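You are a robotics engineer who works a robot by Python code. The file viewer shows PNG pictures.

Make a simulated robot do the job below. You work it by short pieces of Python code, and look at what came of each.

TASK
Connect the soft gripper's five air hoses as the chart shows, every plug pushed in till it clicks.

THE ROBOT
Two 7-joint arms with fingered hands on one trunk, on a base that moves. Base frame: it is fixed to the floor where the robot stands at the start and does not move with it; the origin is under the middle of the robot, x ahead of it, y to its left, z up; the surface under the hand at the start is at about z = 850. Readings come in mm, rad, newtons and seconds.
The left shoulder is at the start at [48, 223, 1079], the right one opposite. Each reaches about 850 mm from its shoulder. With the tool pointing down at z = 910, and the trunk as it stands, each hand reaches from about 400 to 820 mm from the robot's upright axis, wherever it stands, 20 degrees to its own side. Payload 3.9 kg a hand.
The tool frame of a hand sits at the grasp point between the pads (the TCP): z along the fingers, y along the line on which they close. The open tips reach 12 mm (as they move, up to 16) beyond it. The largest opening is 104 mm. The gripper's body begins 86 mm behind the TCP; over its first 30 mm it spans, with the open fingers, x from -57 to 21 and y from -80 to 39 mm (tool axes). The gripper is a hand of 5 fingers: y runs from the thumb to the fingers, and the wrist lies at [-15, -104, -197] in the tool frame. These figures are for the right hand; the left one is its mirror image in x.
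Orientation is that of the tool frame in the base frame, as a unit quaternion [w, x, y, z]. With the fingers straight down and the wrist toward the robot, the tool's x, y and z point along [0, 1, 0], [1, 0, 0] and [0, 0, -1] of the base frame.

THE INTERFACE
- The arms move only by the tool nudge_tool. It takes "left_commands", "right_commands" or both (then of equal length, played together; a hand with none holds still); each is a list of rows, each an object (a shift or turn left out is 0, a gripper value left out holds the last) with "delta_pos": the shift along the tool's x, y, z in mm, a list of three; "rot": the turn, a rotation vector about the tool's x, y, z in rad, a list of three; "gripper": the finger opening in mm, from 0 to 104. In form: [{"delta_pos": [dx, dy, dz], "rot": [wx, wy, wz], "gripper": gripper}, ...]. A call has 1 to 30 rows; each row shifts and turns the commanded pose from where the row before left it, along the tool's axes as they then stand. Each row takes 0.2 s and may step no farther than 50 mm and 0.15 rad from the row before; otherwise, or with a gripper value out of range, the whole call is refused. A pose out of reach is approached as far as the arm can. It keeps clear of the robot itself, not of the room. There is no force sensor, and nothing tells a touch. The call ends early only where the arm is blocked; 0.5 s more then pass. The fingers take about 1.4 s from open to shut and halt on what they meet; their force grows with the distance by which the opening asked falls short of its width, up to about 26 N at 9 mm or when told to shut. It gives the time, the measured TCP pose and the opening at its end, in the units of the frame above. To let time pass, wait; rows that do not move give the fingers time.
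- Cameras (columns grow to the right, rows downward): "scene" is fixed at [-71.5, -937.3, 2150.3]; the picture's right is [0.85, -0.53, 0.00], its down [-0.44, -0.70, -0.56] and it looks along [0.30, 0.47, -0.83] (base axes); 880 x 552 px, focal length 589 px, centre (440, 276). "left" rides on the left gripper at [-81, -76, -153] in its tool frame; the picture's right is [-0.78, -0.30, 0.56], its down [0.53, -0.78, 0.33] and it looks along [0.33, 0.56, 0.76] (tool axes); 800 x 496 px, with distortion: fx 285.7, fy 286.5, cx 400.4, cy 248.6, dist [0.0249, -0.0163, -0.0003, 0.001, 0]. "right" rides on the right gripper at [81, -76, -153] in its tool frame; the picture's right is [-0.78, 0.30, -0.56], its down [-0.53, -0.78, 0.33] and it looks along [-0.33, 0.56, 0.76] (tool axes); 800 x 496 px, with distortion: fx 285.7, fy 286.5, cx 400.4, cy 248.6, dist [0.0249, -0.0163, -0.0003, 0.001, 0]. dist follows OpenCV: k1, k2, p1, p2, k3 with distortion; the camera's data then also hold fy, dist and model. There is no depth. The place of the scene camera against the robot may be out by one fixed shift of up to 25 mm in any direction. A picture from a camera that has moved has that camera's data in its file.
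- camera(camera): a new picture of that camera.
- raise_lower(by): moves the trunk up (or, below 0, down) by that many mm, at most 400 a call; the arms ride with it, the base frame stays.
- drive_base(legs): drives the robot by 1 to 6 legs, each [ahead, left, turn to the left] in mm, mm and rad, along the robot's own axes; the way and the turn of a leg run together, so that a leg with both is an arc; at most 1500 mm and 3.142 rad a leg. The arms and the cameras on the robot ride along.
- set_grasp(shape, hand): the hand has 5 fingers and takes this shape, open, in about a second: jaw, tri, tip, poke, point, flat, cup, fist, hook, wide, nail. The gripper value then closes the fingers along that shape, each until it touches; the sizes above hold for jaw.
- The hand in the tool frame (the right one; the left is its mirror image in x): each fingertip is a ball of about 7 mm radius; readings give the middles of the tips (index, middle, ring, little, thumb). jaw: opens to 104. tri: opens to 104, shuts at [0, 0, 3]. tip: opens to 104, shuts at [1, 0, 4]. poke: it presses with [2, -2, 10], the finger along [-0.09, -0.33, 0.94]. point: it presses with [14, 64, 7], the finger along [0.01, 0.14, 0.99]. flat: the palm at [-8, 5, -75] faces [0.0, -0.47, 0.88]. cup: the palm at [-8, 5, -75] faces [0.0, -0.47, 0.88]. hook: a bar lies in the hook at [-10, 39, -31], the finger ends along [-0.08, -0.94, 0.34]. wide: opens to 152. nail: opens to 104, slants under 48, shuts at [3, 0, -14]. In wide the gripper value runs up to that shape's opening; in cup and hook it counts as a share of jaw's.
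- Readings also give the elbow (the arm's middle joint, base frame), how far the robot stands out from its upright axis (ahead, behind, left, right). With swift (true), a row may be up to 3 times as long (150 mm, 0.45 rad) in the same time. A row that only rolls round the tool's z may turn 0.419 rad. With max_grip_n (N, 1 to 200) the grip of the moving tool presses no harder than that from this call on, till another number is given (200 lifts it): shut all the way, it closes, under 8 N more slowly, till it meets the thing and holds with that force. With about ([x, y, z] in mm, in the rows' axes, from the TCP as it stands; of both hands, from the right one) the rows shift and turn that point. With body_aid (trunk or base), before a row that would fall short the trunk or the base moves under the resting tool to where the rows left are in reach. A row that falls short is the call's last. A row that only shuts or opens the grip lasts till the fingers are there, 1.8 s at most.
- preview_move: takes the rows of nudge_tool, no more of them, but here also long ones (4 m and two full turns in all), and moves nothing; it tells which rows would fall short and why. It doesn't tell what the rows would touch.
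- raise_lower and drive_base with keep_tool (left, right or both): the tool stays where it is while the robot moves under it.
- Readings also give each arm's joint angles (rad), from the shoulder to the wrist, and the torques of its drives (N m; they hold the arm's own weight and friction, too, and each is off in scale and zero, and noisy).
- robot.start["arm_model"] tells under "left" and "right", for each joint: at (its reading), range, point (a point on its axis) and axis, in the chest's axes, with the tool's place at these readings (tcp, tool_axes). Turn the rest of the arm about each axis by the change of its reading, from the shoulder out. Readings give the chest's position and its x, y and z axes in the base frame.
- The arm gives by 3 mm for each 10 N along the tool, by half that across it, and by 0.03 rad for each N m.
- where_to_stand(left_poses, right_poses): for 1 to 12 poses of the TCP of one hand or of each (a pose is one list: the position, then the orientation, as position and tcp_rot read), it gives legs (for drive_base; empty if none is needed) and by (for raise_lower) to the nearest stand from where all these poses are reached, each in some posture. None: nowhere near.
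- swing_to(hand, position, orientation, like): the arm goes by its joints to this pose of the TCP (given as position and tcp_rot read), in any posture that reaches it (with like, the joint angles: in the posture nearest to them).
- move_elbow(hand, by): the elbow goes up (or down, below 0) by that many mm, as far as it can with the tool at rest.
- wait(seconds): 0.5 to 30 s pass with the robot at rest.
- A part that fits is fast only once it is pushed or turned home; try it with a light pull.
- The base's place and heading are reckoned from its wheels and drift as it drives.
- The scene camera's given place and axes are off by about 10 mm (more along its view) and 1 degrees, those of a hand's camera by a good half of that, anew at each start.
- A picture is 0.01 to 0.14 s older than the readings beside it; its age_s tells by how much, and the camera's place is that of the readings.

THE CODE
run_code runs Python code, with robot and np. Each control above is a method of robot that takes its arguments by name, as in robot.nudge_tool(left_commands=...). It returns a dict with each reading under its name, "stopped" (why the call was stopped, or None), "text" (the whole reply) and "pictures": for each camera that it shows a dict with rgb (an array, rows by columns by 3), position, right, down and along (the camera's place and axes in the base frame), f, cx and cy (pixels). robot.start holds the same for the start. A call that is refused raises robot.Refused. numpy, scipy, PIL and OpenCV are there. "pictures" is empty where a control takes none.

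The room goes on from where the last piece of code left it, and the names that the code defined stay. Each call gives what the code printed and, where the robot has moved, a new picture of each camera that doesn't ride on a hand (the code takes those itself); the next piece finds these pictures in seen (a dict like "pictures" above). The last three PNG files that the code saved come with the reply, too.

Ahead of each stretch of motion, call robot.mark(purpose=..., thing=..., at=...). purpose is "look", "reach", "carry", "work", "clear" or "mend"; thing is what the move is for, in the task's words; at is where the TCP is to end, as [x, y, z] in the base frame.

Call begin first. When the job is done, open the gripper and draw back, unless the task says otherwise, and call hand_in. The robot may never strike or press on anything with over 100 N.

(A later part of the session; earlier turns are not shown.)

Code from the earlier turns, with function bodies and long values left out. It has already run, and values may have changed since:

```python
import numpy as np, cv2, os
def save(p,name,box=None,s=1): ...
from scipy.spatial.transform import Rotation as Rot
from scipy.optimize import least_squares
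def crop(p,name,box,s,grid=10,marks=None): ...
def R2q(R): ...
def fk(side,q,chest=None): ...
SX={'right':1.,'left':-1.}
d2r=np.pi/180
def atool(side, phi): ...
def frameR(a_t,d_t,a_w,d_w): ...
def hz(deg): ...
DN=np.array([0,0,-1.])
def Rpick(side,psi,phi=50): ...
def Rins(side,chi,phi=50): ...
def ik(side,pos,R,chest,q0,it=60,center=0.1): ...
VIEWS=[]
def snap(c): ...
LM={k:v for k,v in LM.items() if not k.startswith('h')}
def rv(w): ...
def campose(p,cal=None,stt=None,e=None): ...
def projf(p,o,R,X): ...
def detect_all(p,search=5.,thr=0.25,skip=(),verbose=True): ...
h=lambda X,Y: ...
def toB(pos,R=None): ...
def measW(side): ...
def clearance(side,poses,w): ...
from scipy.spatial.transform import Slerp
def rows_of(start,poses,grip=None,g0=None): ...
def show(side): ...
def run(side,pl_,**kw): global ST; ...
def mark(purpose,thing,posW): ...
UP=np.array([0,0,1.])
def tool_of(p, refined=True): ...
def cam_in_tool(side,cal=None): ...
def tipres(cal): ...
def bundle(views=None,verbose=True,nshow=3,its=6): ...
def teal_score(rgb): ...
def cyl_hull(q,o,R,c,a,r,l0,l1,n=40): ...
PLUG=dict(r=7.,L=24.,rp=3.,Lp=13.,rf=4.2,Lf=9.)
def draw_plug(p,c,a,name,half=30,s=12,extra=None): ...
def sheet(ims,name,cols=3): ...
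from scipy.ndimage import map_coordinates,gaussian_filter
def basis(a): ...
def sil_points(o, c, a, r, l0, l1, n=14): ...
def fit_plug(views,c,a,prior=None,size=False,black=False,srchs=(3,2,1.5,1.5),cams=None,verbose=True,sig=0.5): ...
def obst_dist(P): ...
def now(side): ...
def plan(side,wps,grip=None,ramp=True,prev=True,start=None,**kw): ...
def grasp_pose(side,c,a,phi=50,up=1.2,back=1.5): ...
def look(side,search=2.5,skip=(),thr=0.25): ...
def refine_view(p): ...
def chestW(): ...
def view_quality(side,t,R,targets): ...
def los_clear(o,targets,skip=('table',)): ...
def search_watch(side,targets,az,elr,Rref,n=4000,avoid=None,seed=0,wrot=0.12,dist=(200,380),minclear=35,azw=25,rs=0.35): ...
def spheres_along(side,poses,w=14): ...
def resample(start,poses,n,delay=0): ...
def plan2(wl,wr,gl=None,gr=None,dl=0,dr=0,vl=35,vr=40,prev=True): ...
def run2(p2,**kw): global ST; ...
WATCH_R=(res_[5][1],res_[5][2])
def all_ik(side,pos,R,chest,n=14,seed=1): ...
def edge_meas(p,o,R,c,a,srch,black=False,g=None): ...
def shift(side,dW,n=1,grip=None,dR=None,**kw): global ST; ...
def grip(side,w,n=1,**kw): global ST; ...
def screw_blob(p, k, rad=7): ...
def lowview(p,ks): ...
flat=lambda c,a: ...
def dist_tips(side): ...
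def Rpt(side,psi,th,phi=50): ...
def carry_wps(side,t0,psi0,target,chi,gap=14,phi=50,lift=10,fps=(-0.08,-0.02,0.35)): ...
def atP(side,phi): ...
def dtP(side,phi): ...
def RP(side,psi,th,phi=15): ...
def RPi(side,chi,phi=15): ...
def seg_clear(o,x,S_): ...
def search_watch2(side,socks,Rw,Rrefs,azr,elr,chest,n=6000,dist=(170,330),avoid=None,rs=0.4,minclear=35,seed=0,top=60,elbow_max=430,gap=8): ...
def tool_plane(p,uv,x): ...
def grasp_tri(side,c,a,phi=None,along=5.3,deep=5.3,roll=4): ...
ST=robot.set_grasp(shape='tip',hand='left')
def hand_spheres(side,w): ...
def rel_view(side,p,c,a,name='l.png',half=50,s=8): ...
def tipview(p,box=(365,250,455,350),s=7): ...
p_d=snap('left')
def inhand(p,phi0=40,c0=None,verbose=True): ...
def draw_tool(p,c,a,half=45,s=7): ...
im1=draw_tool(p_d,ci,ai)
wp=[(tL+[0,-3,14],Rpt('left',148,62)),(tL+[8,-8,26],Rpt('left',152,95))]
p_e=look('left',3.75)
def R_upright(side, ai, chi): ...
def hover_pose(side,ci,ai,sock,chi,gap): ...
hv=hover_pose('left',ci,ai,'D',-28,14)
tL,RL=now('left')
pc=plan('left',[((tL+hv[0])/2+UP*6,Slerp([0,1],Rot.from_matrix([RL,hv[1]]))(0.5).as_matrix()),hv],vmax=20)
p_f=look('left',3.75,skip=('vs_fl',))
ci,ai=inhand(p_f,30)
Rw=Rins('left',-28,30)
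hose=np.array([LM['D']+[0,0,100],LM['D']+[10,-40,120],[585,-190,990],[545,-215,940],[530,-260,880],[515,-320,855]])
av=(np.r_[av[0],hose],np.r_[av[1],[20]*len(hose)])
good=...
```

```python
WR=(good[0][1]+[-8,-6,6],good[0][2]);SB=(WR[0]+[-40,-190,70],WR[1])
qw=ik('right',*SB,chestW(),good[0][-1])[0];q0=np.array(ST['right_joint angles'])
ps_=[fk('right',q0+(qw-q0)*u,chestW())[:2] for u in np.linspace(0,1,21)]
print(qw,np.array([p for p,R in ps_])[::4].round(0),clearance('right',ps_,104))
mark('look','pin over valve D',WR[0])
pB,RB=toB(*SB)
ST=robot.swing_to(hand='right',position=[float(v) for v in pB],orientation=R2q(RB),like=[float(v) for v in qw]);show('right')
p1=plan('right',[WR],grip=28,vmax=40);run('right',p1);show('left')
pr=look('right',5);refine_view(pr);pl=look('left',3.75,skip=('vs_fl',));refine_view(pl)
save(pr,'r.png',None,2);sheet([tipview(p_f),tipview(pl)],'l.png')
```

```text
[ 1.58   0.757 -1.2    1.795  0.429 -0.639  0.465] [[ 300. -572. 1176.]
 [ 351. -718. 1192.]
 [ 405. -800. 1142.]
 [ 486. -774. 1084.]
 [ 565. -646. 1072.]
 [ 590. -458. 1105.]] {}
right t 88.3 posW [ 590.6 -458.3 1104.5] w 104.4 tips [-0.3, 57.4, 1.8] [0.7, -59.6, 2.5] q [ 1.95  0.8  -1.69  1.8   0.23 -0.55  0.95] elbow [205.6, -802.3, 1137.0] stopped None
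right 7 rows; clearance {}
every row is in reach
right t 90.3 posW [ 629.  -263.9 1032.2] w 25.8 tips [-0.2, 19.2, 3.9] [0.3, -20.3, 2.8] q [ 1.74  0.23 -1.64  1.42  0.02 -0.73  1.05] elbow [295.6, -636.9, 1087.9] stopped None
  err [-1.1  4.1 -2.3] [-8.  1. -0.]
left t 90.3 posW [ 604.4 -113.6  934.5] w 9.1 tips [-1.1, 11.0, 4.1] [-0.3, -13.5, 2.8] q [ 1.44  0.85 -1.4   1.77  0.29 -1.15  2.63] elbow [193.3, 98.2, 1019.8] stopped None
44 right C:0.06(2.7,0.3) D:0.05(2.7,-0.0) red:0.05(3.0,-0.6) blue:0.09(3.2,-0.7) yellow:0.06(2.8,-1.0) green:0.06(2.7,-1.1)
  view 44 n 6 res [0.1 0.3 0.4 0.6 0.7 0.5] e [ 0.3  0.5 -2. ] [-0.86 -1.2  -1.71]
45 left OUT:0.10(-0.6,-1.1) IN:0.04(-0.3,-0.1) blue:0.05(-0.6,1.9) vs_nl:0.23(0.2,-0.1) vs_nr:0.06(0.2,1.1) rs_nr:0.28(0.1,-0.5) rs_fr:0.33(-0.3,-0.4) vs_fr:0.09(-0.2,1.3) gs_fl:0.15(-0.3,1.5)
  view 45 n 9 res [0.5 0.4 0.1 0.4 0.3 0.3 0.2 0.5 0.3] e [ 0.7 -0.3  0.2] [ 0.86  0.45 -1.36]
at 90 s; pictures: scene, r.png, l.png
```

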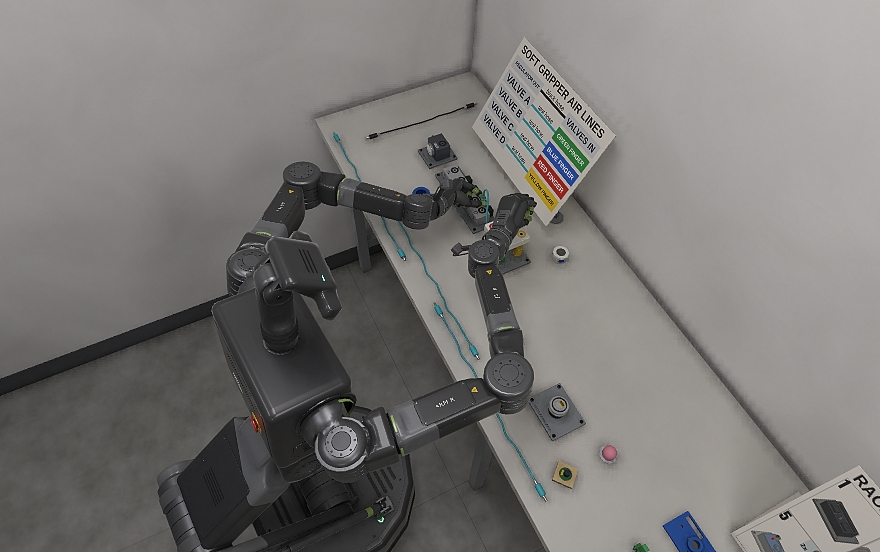

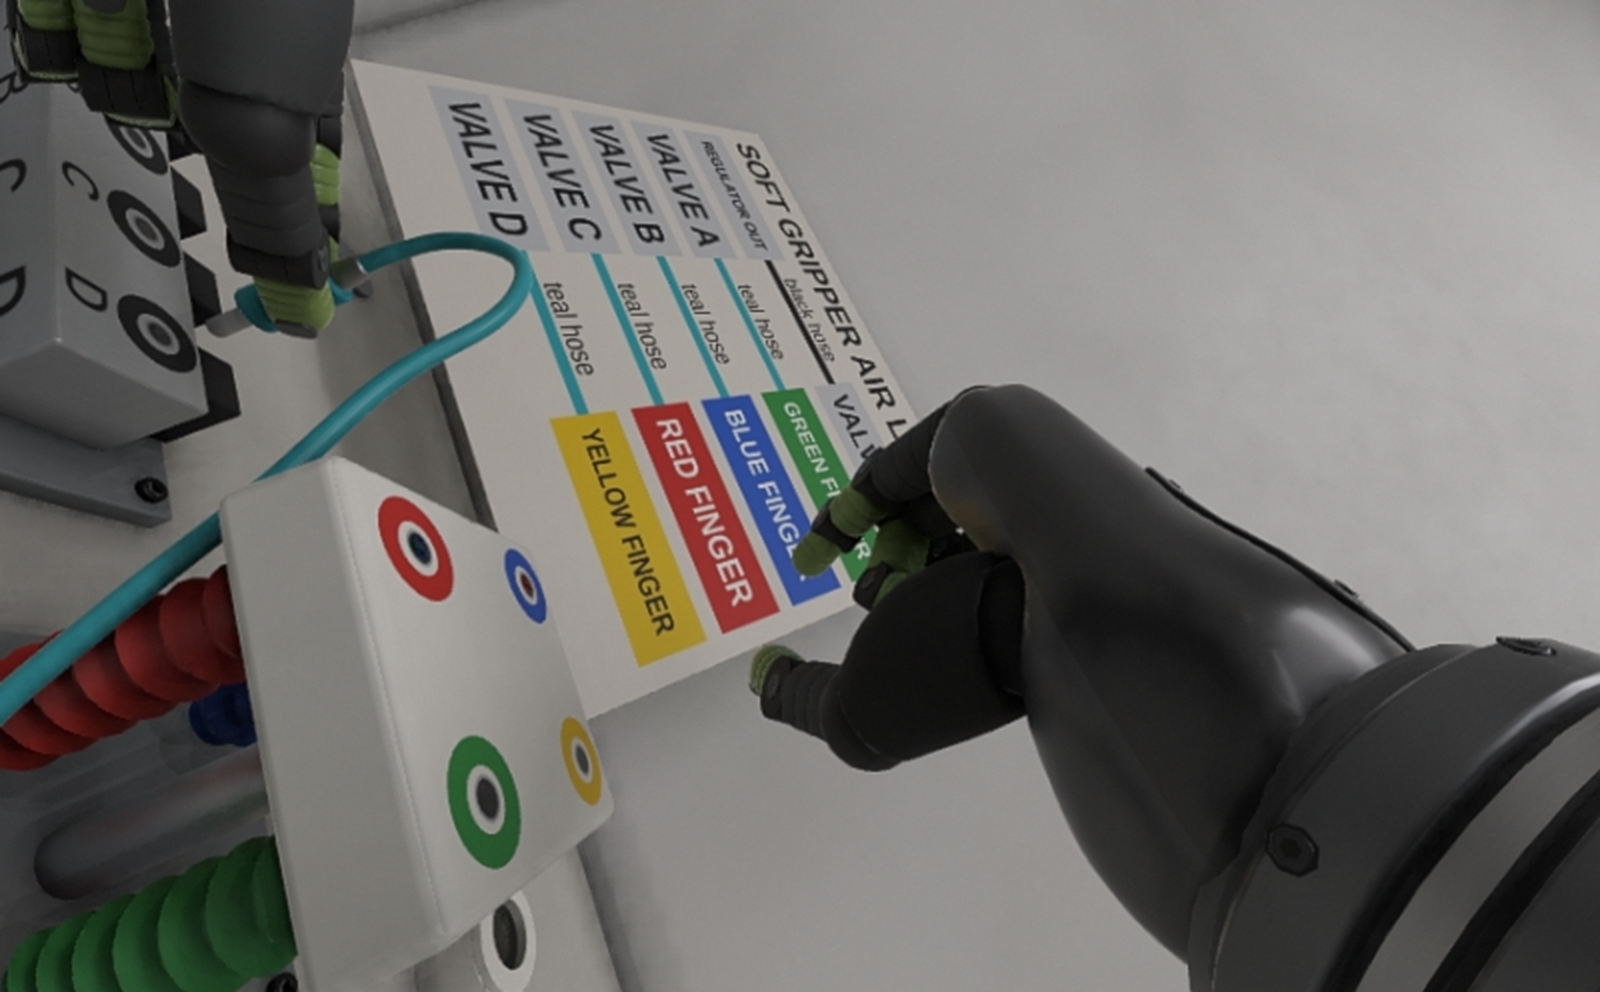

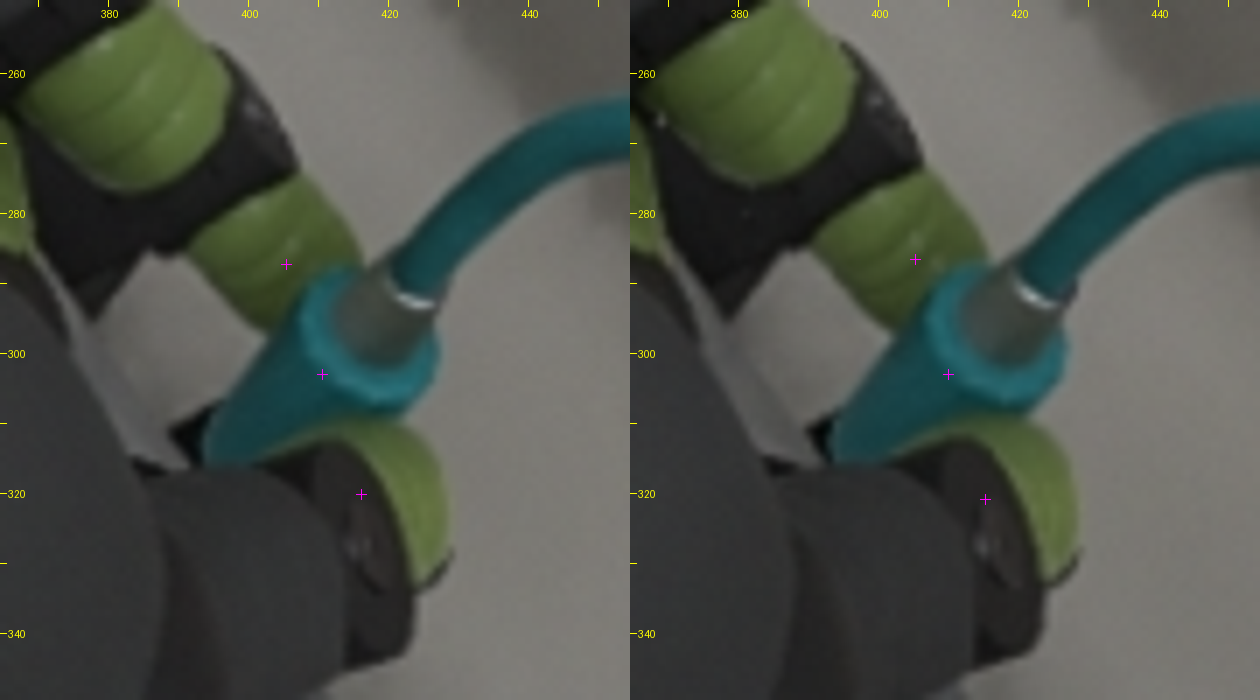

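```python
VIEWS[42]['obs'].pop('vs_fl',None)
bundle(nshow=2)
t,R=tool_of(pl);c,a=fit_plug([pl,pr],t+R@ci,R@ai,srchs=(3,2,1.5))
print('tip-sock',(c+a*(PLUG['L']/2+PLUG['Lp'])-LM['D']).round(2),'in tool',(c-t)@R,a@R)
im=draw_plug(pr,c,a,None,half=62,s=10,extra=[LM['D']]);im.save('r.png');draw_plug(pl,c,a,'l.png',half=35,s=12)
```

```text
left [ 0.3  2.8 -5.4] [-5.48  0.74  6.77] sd [0.28 0.33 0.5 ]
right [-2.9 -7.6 -1.5] [ 2.61  1.05 -1.51] sd [0.58 0.55 0.67]
stand [-2.527  7.23   0.004] D [ 607.5 -114.7  889.3]; red [ 564.3 -221.   959.6]; vs_nr [ 566.6 -140.6  858.1]; pitch [42.05 52.03 52.03]
44 right 6 rms 0.4 bad [] e [ 0.6 -0.3 -1.9] [-0.78 -1.08 -0.96]
45 left 9 rms 0.2 bad [] e [ 0.3 -0.3  0.3] [ 0.38  0.36 -1.19]
plug [ 608.2  -116.79  927.63] [ 0.048 -0.053 -0.997] az -47.5 n [21, 8] rms 1.08 sd [0.31 0.14 0.42 0.35 0.58] 
tip-sock [ 1.9  -3.34 13.86] in tool [ 2.178 -1.489  7.195] [0.839 0.001 0.544]
at 90 s; pictures: r.png, l.png
```

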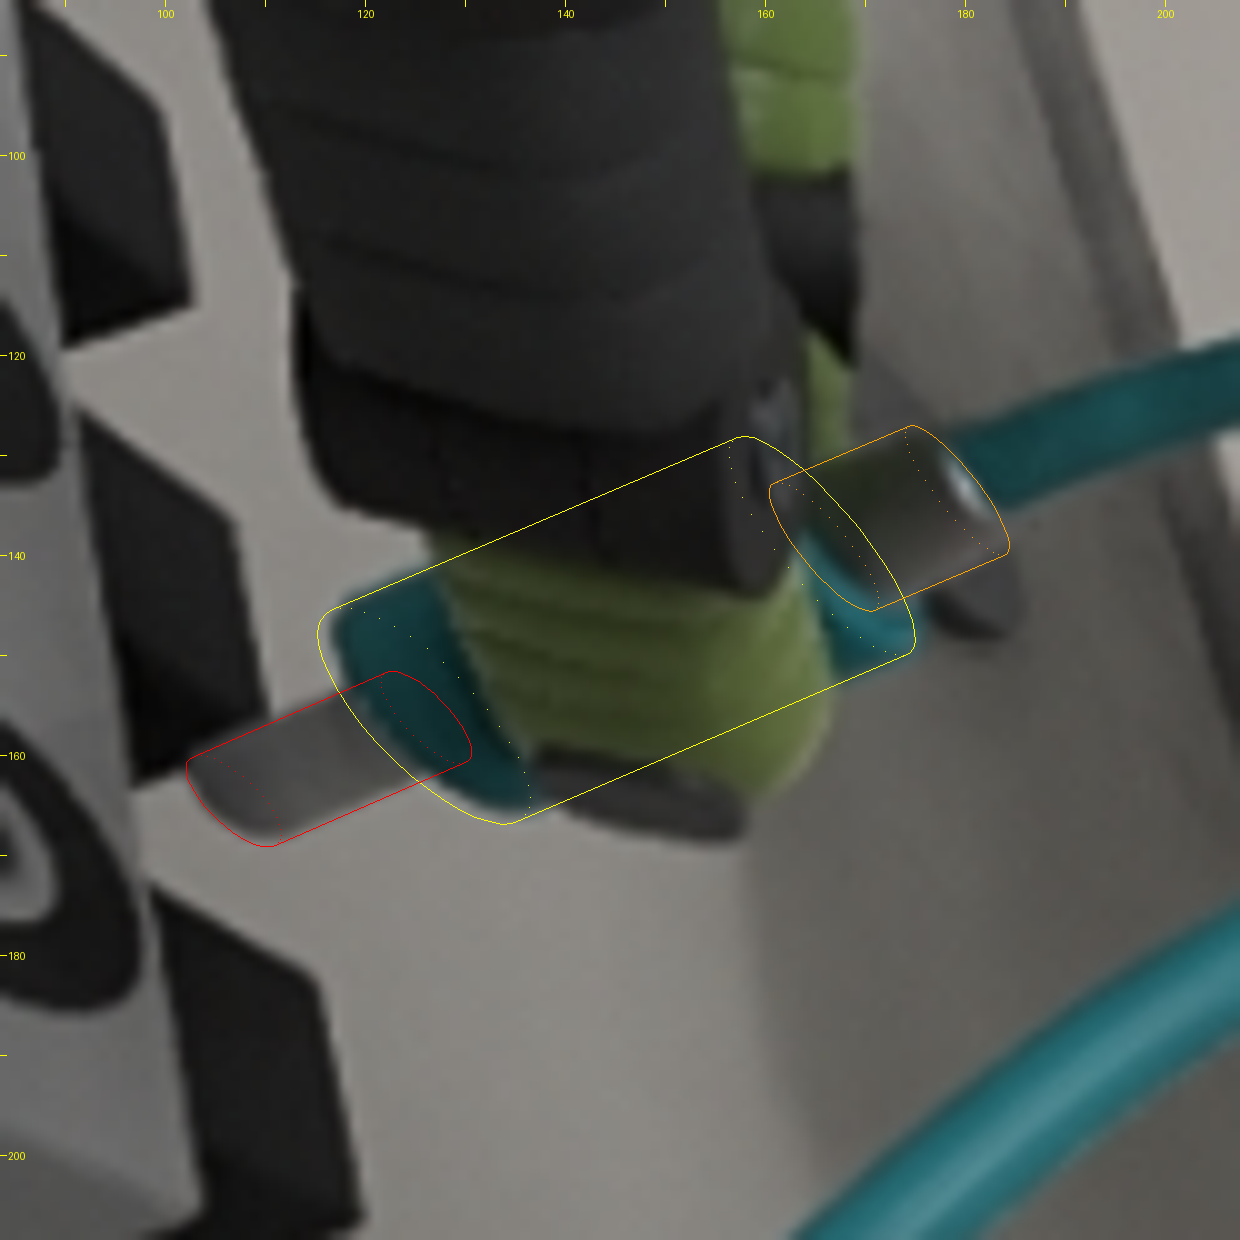

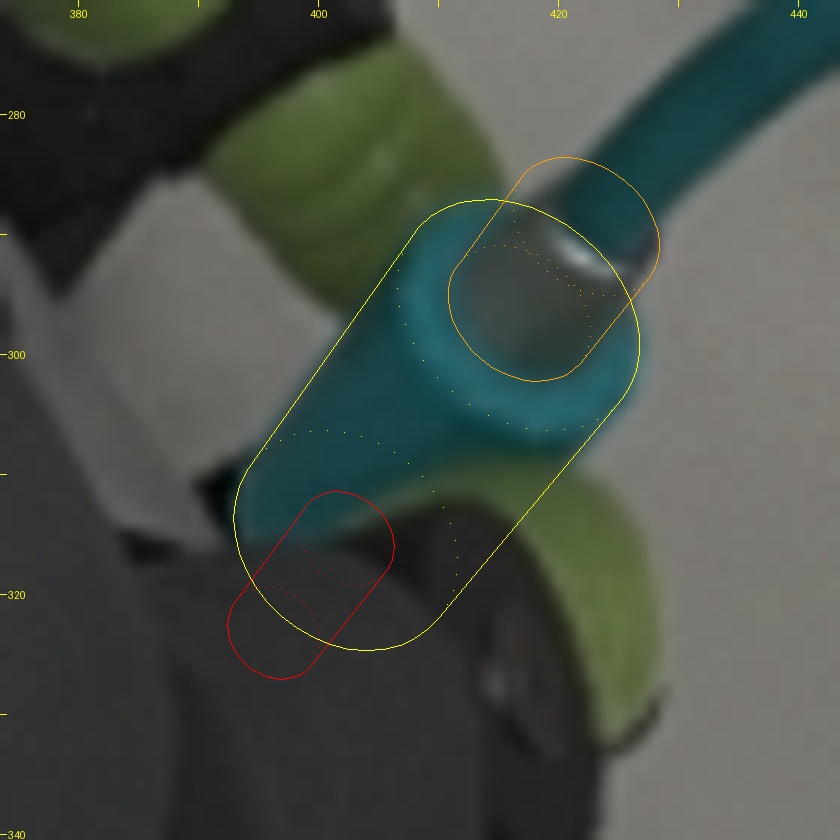

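```python
PLUG.update(L=24.2,r=6.8,Lp=12.3,rp=2.8,rf=3.8,Lf=8.2)
def metal_meas(p,o,R,c,a,srch,part):
    g=PLUG;r,l0,l1=(g['rp'],g['L']/2,g['L']/2+g['Lp']) if part=='pin' else (g['rf'],-g['L']/2-g['Lf'],-g['L']/2)
    P,T,K=sil_points(o,c,a,r,l0,l1,n=8);uv=projf(p,o,R,P)[0];t=projf(p,o,R,P+0.05*T)[0]-uv;t/=np.linalg.norm(t,axis=1)[:,None]
    n=np.c_[t[:,1],-t[:,0]];cc=projf(p,o,R,c+a*(l0+l1)/2)[0][0];n*=np.sign(((uv-cc)*n).sum(1))[:,None]
    ss=np.arange(-srch-3,srch+3.01,0.25);XY=uv[:,None]+n[:,None]*ss[None,:,None]
    ch=[map_coordinates(f,[XY[...,1],XY[...,0]],order=1,mode='nearest') for f in p['f3']]
    lum=0.3*ch[0]+0.59*ch[1]+0.11*ch[2];col=np.abs(ch[2]-ch[0])+np.abs(ch[1]-ch[2])
    body=cv2.convexHull(cyl_hull(p,o,R,c,a,g['r'],-g['L']/2,g['L']/2,24).astype('f4'));off=np.zeros(len(P));wt=np.zeros(len(P))
    for i in range(len(P)):
        if K[i]==(2 if part=='pin' else 1) or (part!='pin' and K[i]==2): continue
        if cv2.pointPolygonTest(body,(float(uv[i,0]),float(uv[i,1])),True)>-2: continue
        if part=='pin' and (P[i,2]<p.get('zmin',0)): continue
        d=np.gradient(lum[i])*4;dd=np.where(np.abs(ss)<=srch,np.abs(d),-1);j=dd.argmax()
        if j<=12 or j>=len(ss)-13 or abs(d[j])<7 or col[i,j-8]>22: continue
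        d=d*np.sign(d[j]);lo,hi=j-6,j+7;e=np.clip(d[lo:hi]-0.4*d[j],0,None);off[i]=(e*ss[lo:hi]).sum()/e.sum();wt[i]=min(1,d[j]/14)
    return uv+n*off[:,None],n,wt,(r,l0,l1)
def fit2(pown,pw,c,a,black=False,srchs=(3,2,1.5,1.5),verbose=True,pinch=True,extra=None):
    # plug pose from the holding hand's view and the watching view (with pin and ferrule edges)
    c=np.array(c,float);a=np.array(a,float)/np.linalg.norm(a);g=PLUG;views=[pown,pw];cams=[campose(p) for p in views];c00,a00=c.copy(),a.copy()
    sd=pown['cam'];T=np.array(pown['state'][sd+'_fingertips']);t,Rt=tool_of(pown);m=t+Rt@T[[0,4]].mean(0);yv=Rt[:,1]
    for srch in srchs:
        ms=[(p,cm,edge_meas(p,*cm,c,a,srch,black)[:3],(g['r'],-g['L']/2,g['L']/2),14) for p,cm in zip(views,cams)]
        for part in('pin','fer'):
            e=metal_meas(pw,*cams[1],c,a,min(srch,2),part);ms.append((pw,cams[1],e[:3],e[3],8))
        _,u,v=basis(a)
        def un(x):
            a2=a+u*x[3]/20+v*x[4]/20;return c+x[:3],a2/np.linalg.norm(a2)
        def f(x):
            c2,a2=un(x);r=[]
            for p,(o,R),(pt,n,wt),geo,nn in ms:
                P=sil_points(o,c2,a2,*geo,n=nn)[0];r+=list(((projf(p,o,R,P)[0]-pt)*n).sum(1)*wt/0.5)
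            r+=list((c2-c00)/20)+list((a2-a00)/0.5)
            if pinch: x_=c2+a2*((m-c2)@a2);r+=[((x_-m)@yv)/0.7,(a2@yv)/0.06]
            if extra: r+=list(extra(c2,a2))
            return np.array(r)
        s=least_squares(f,np.zeros(5),loss='soft_l1');c,a=un(s.x)
    if verbose:
        nn=[int((q[2][2]>0).sum()) for q in ms];at=a@Rt
        print('fit n',nn,'rms',np.sqrt((s.fun**2).sum()/max(1,sum(nn))).round(2),'axis',a.round(3),'in tool',((c-t)@Rt).round(1),'phi',round(np.degrees(np.arctan2(at[2],-SX[sd]*at[0])),1),'ay',at[1].round(3))
    return c,a
def tip_of(c,a): return c+a*(PLUG['L']/2+PLUG['Lp'])
SKIP=('vs_fl',)
HELD={}
def measure(side,sock,black=False,name='r.png',search=2.5,**kw):
    other='left' if side=='right' else 'right'
    po=snap(side);pw=snap(other)
    for p in(po,pw):
        prev=[q for q in VIEWS[:p['id']] if q['cam']==p['cam'] and q['stand']==p['stand'] and q.get('obs')]
        if prev and np.linalg.norm(np.array(prev[-1]['position'])-p['position'])<40: p['e']=prev[-1]['e'].copy()
        detect_all(p,search,skip=SKIP+((sock,) if kw.get('near') else ()),verbose=False);refine_view(p)
    pw['zmin']=LM[sock][2]+0.5
    t,R=tool_of(po);c,a=fit2(po,pw,t+R@HELD['c'],R@HELD['a'],black,extra=kw.get('extra'))
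    HELD['c'],HELD['a']=(c-t)@R,a@R;HELD['w']=(c,a);HELD['views']=(po,pw);HELD['tool']=(t,R)
    print('tip-sock',(tip_of(c,a)-LM[sock]).round(2),'tilt',np.degrees(np.arccos(-a[2])).round(1),'D',dist_tips(side))
    sheet([draw_plug(pw,c+a*8,a,None,half=50,s=8) if False else draw2(pw,c,a,LM[sock]),draw_plug(po,c,a,None,half=40,s=10)],name)
    return c,a
def draw2(p,c,a,sock,half=50,s=8):
    from PIL import ImageDraw
    o,R=campose(p);m=projf(p,o,R,(c+sock)/2)[0][0];box=(int(m[0]-half),int(m[1]-half),int(m[0]+half),int(m[1]+half))
    im=crop(p,None,box,s,marks=projf(p,o,R,sock)[0]);d=ImageDraw.Draw(im);g=PLUG
    for r,l0,l1,col in [(g['r'],-g['L']/2,g['L']/2,'yellow'),(g['rp'],g['L']/2,g['L']/2+g['Lp'],'red'),(g['rf'],-g['L']/2-g['Lf'],-g['L']/2,'orange')]:
        XY=(cyl_hull(p,o,R,c,a,r,l0,l1,60)-np.array(box[:2])+0.5)*s
        hull=XY[cv2.convexHull(XY.astype('f4'),returnPoints=False).ravel()]
        for i in range(len(hull)):
            A,B=hull[i],hull[(i+1)%len(hull)]
            for u in np.arange(0,1,5/max(5,np.linalg.norm(B-A))): d.point(tuple(A+(B-A)*u),fill=col)
    return im
def align(side,sock,gap,n=3,rotfrac=1.0,maxrot=12,bias=(0,0)):
    global ST
    c,a=HELD['w'];t,R=HELD['tool'];tip=tip_of(c,a)
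    w=np.cross(a,DN);ang=np.arcsin(np.linalg.norm(w));w=w/max(1e-9,np.linalg.norm(w))*min(ang*rotfrac,maxrot*d2r) if ang>1.5*d2r else np.zeros(3)
    goal=LM[sock]+UP*gap+np.r_[bias,0];poses=[]
    for i in range(n):
        u=(i+1)/n;ul=min(1,u*1.5);Q=rv(w*ul);tp=tip+(goal-tip)*[ul,ul,u];poses.append((tp+Q@(t-tip),Q@R))
    print('align: shift',(goal-tip).round(1),'turn',np.degrees(w).round(1),clearance(side,poses[-1:],14))
    ST=robot.nudge_tool(**{side+'_commands':rows_of((t,R),poses)});show(side)
HELD['c'],HELD['a']=(c-t)@R,a@R
c,a=measure('left','D')
mark('carry','teal hose plug into valve D',LM['D']+UP*25)
align('left','D',3.5)
c,a=measure('left','D',name='l.png')
```

```text
view 46 n 9 res [0.2 0.1 0.1 0.2 0.1 0.2 0.3 0.2 0.2] e [ 0.3 -0.2  0.3] [ 0.34  0.33 -1.2 ]
  view 47 n 6 res [0.2 0.3 0.2 0.7 0.5 0.6] e [ 0.5 -0.3 -1.9] [-0.78 -1.09 -0.97]
fit n [17, 17, 20, 12] rms 0.82 axis [-0.002 -0.083 -0.997] in tool [ 1.5 -1.7  6.6] phi 31.2 ay -0.049
tip-sock [ 0.41 -4.18 14.9 ] tilt 4.8 D 24.5
align: shift [ -0.4   4.2 -11.4] turn [ 4.8 -0.1  0. ] {'valves': (18.7, 0, 11)}
left t 92.1 posW [ 603.6 -111.8  924.4] w 7.8 tips [-1.1, 11.0, 4.1] [-0.3, -13.5, 2.8] q [ 1.43  0.83 -1.42  1.77  0.22 -1.19  2.61] elbow [195.6, 92.0, 1019.6] stopped None
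  view 48 n 6 res [0.3 0.1 0.4 0.4 0.3 0.2] e [0.2 1.  0.4] [0.68 0.35 0.47]
  view 49 n 6 res [0.1 0.2 0.2 0.8 0.4 0.5] e [ 0.6 -0.3 -1.9] [-0.79 -1.1  -0.92]
fit n [19, 14, 18, 10] rms 1.03 axis [ 0.036  0.026 -0.999] in tool [ 2.  -1.8  7.4] phi 32.1 ay -0.014
tip-sock [1.1  0.02 3.96] tilt 2.5 D 24.5
at 92 s; pictures: scene, r.png, l.png
```

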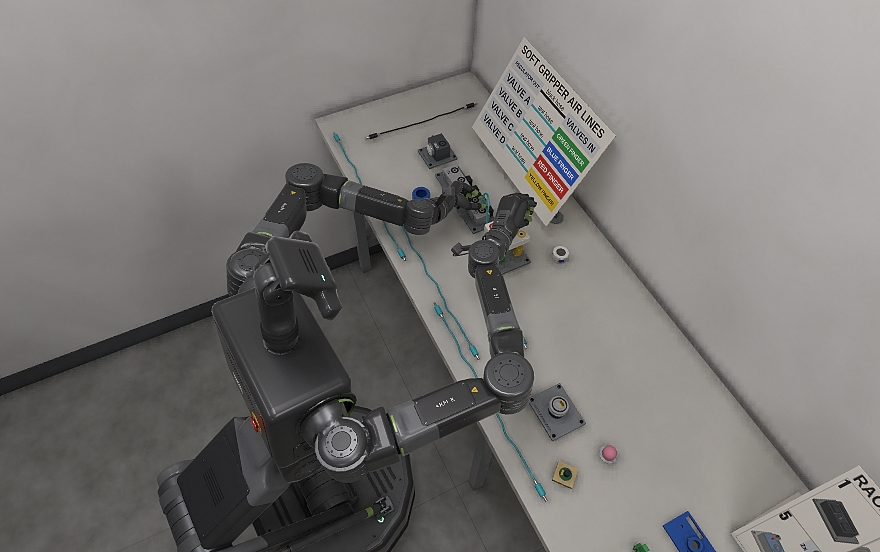

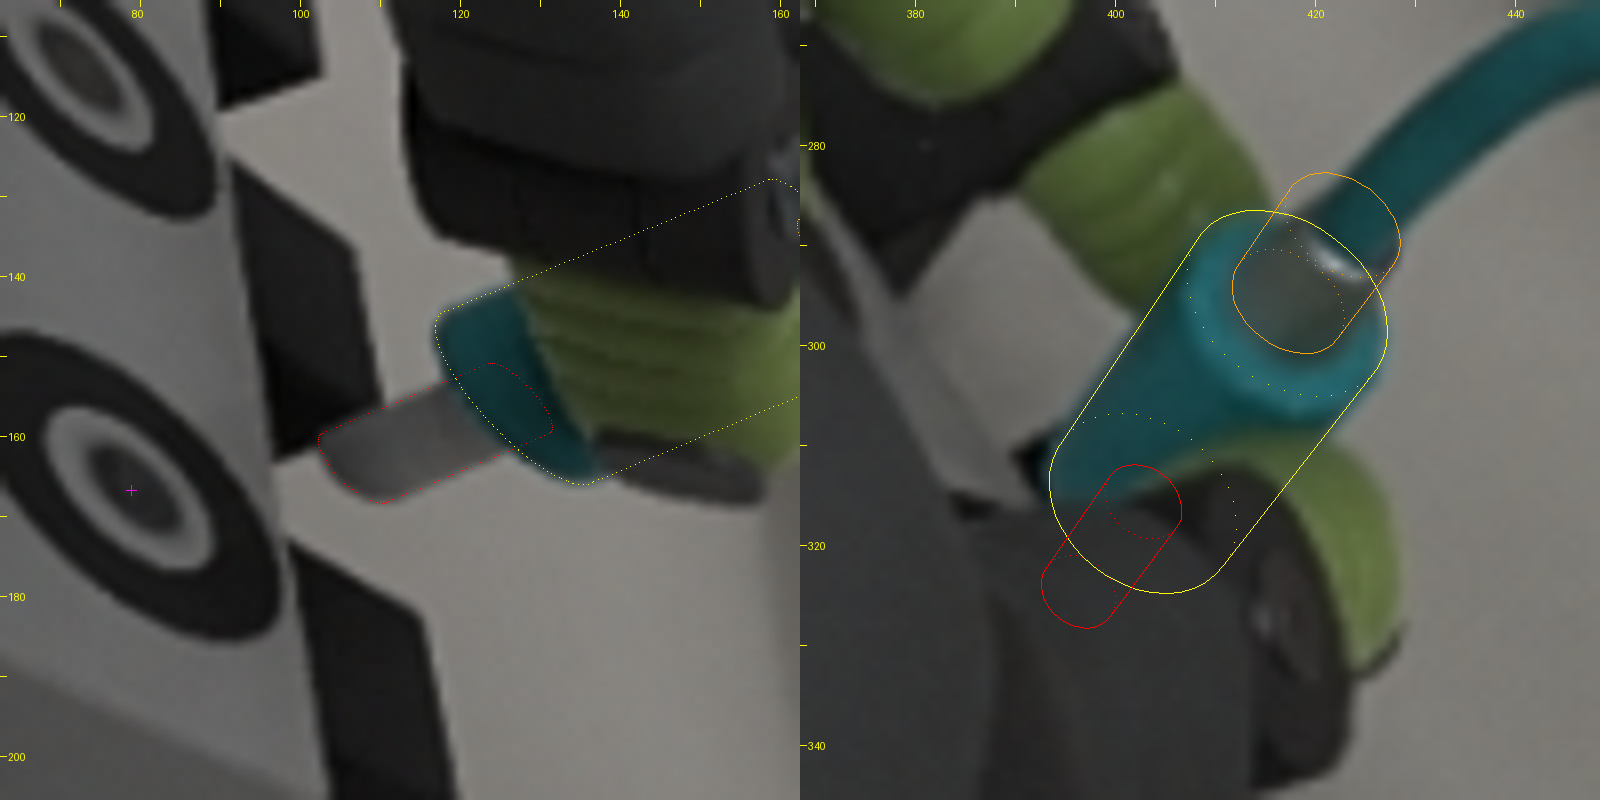

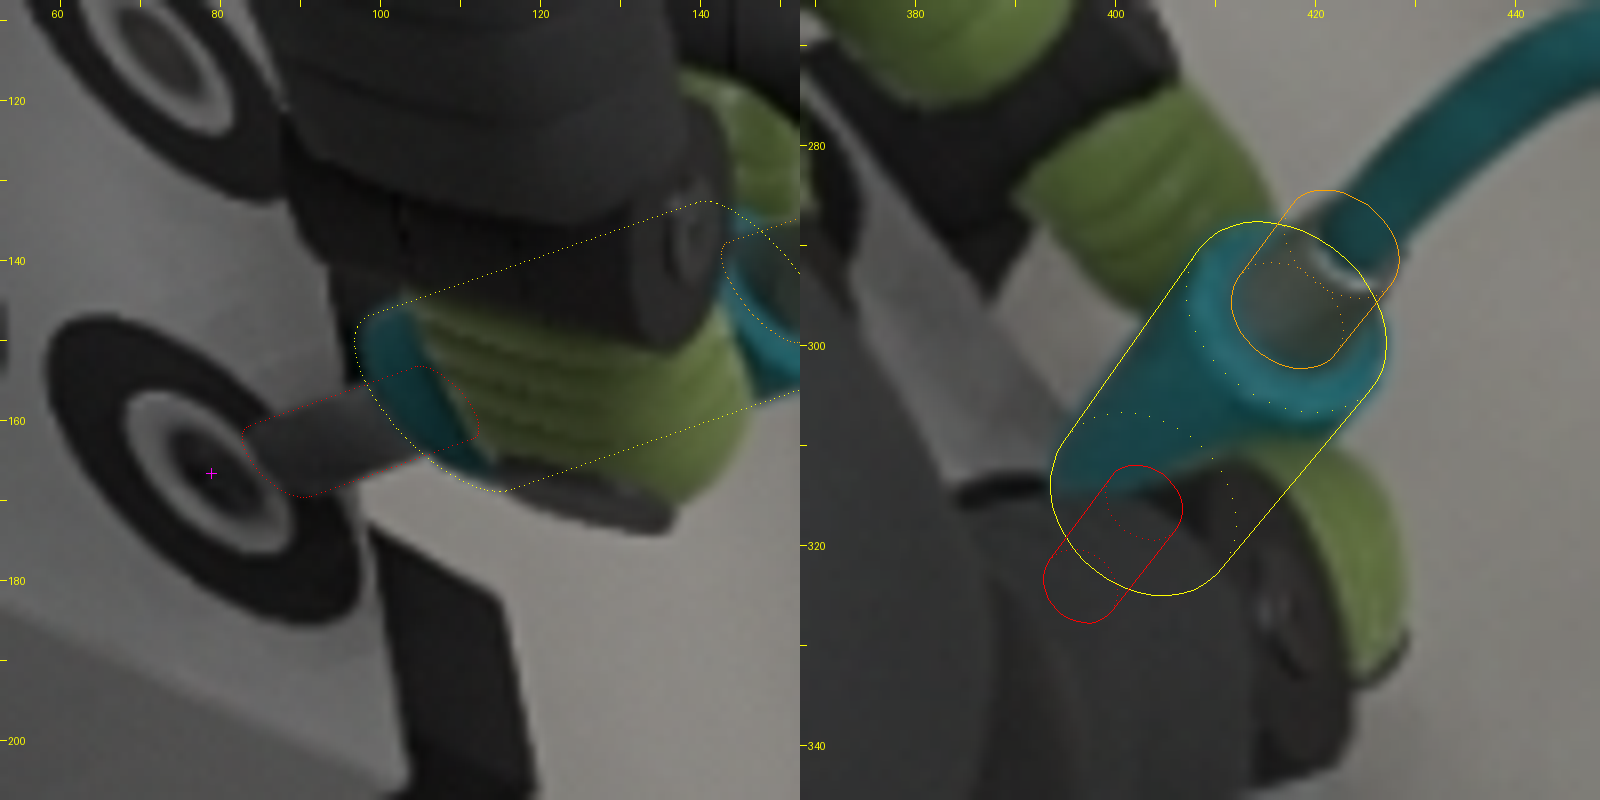

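```python
def steps(side,dWs,**kw):
    global ST
    t,R=now(side);rows=[{'delta_pos':[float(v) for v in R.T@np.array(d,float)]} for d in dWs]
    ST=robot.nudge_tool(**{side+'_commands':rows},**kw);show(side);t2,R2=now(side)
    print('  asked',np.sum(dWs,0).round(1),'moved',(t2-t).round(2),'turn',(Rot.from_matrix(R2@R.T).as_rotvec()*1000).round(0),'tq',ST[side+'_joint torques'])
    if ST['stopped']: print(ST['text'])
print(ST['left_joint torques'])
mark('work','teal hose plug into valve D',LM['D']+UP*18)
steps('left',[(-0.9,0,-1.5),(0,0,-2.5),(0,0,-2.5),(0,0,-2.5)])
c,a=measure('left','D',near=True)
```

```text
[15.09, 1.0, 6.96, 0.93, -1.13, 0.3, -0.02]
left t 93.4 posW [ 603.9 -112.4  918.3] w 9.2 tips [-1.1, 11.0, 4.1] [-1.2, -13.2, 2.6] q [ 1.43  0.84 -1.44  1.76  0.2  -1.18  2.64] elbow [198.1, 93.4, 1017.6] stopped None
  asked [-0.9  0.  -9. ] moved [ 0.39  0.31 -5.78] turn [-1. -8. -2.] tq [11.29, 1.99, 4.04, 0.14, 0.0, 0.08, -0.29]
  view 50 n 7 res [0.4 0.6 0.1 0.1 0.5 0.2 0.3] e [-0.3  0.   0.3] [ 0.32  0.32 -0.32]
  view 51 n 4 res [0.5 0.4 0.5 0.2] e [ 0.6  0.3 -1.1] [-0.84 -1.   -0.91]
fit n [18, 12, 11, 8] rms 0.98 axis [ 0.068  0.049 -0.996] in tool [ 0.  -1.9  5.5] phi 32.8 ay 0.018
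tip-sock [0.76 1.02 1.25] tilt 4.8 D 24.2
at 93 s; pictures: scene, r.png
```

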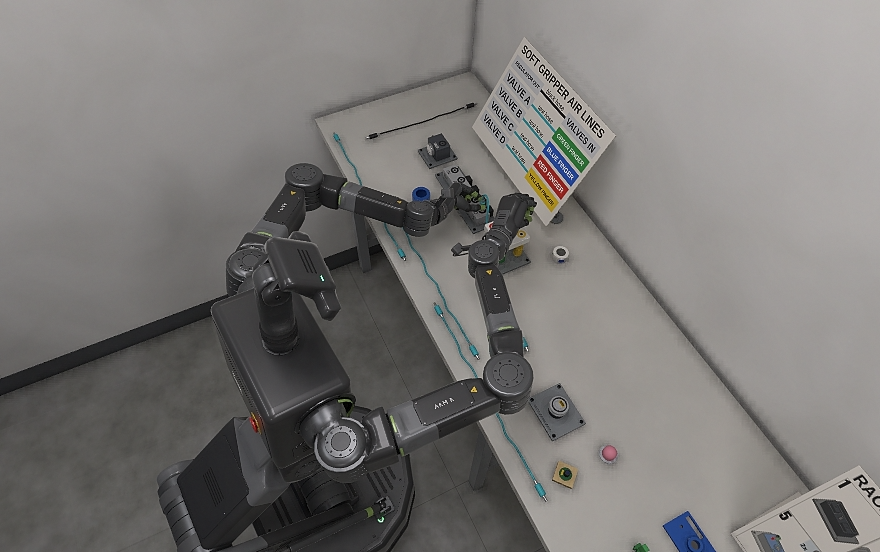

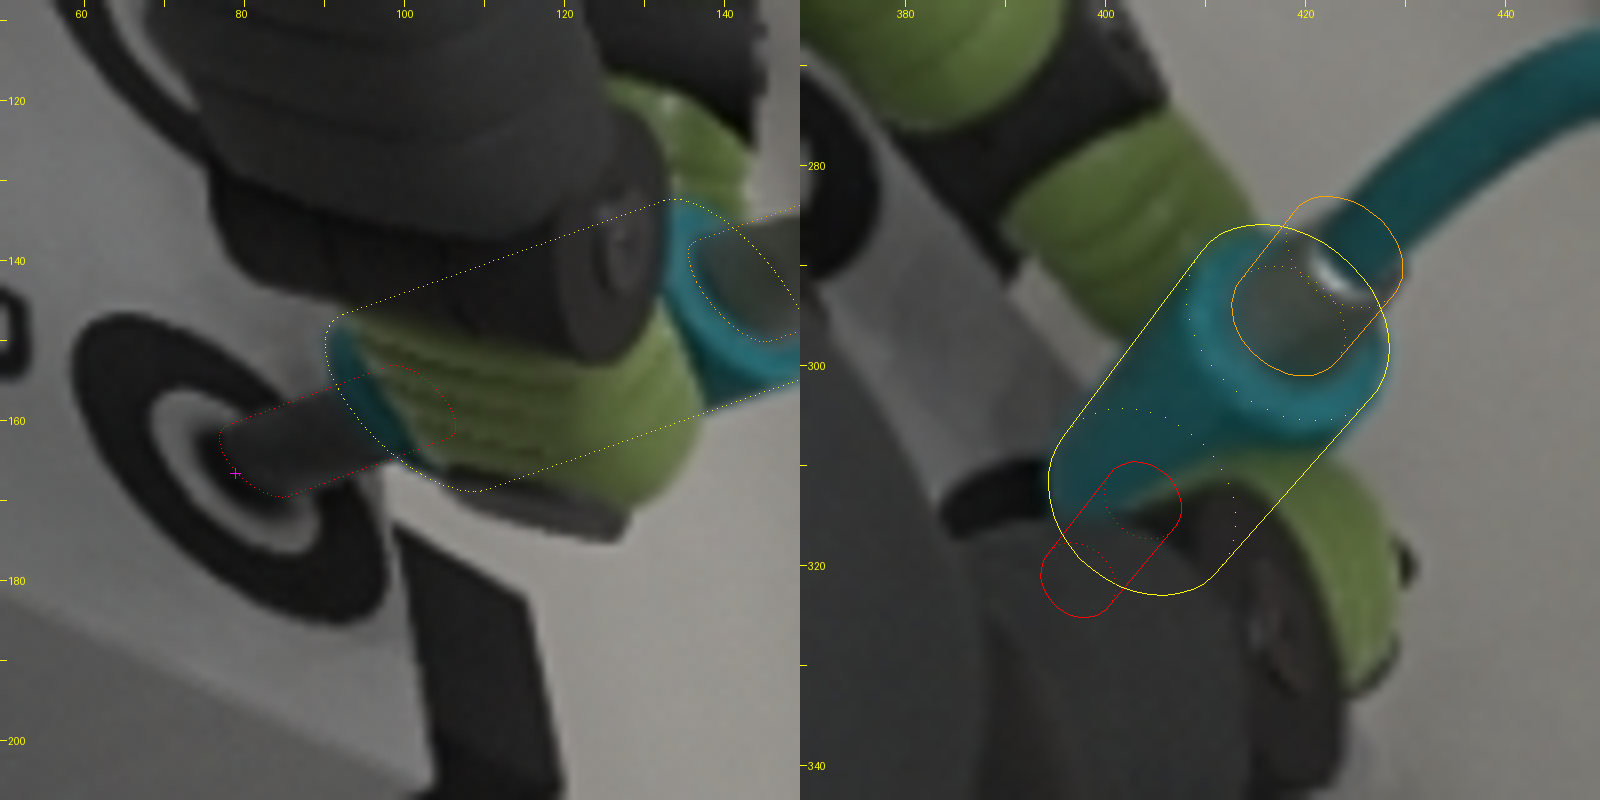

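```python
import inspect
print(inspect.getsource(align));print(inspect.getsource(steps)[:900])
c,a=measure('left','D',near=True,name='r.png')
po,pw=HELD['views']
save(pw,'w.png',s=2);save(po,'o.png',s=2)
```

```text
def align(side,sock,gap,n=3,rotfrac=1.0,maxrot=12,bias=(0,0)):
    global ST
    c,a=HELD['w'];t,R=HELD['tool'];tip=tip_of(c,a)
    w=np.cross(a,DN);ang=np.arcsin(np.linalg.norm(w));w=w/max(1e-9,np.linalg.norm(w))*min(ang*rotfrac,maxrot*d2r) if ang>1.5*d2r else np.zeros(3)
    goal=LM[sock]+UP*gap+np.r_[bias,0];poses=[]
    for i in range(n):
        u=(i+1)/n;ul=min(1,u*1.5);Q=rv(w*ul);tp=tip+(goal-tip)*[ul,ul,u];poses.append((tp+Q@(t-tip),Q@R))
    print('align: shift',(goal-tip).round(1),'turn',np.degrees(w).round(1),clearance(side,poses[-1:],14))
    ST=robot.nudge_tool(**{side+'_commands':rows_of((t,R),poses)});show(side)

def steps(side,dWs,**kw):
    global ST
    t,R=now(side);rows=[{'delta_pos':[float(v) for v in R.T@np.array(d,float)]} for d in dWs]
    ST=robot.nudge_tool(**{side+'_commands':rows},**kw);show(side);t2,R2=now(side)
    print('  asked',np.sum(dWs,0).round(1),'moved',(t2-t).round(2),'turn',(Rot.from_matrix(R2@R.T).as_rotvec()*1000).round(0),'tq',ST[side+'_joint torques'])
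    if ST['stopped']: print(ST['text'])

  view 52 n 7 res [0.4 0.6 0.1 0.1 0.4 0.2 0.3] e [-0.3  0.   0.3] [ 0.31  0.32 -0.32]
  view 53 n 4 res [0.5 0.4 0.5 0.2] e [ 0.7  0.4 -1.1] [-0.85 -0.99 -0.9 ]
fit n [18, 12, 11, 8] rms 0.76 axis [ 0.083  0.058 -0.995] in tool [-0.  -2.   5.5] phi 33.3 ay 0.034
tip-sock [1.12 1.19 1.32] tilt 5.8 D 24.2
at 93 s; pictures: r.png, w.png, o.png
```

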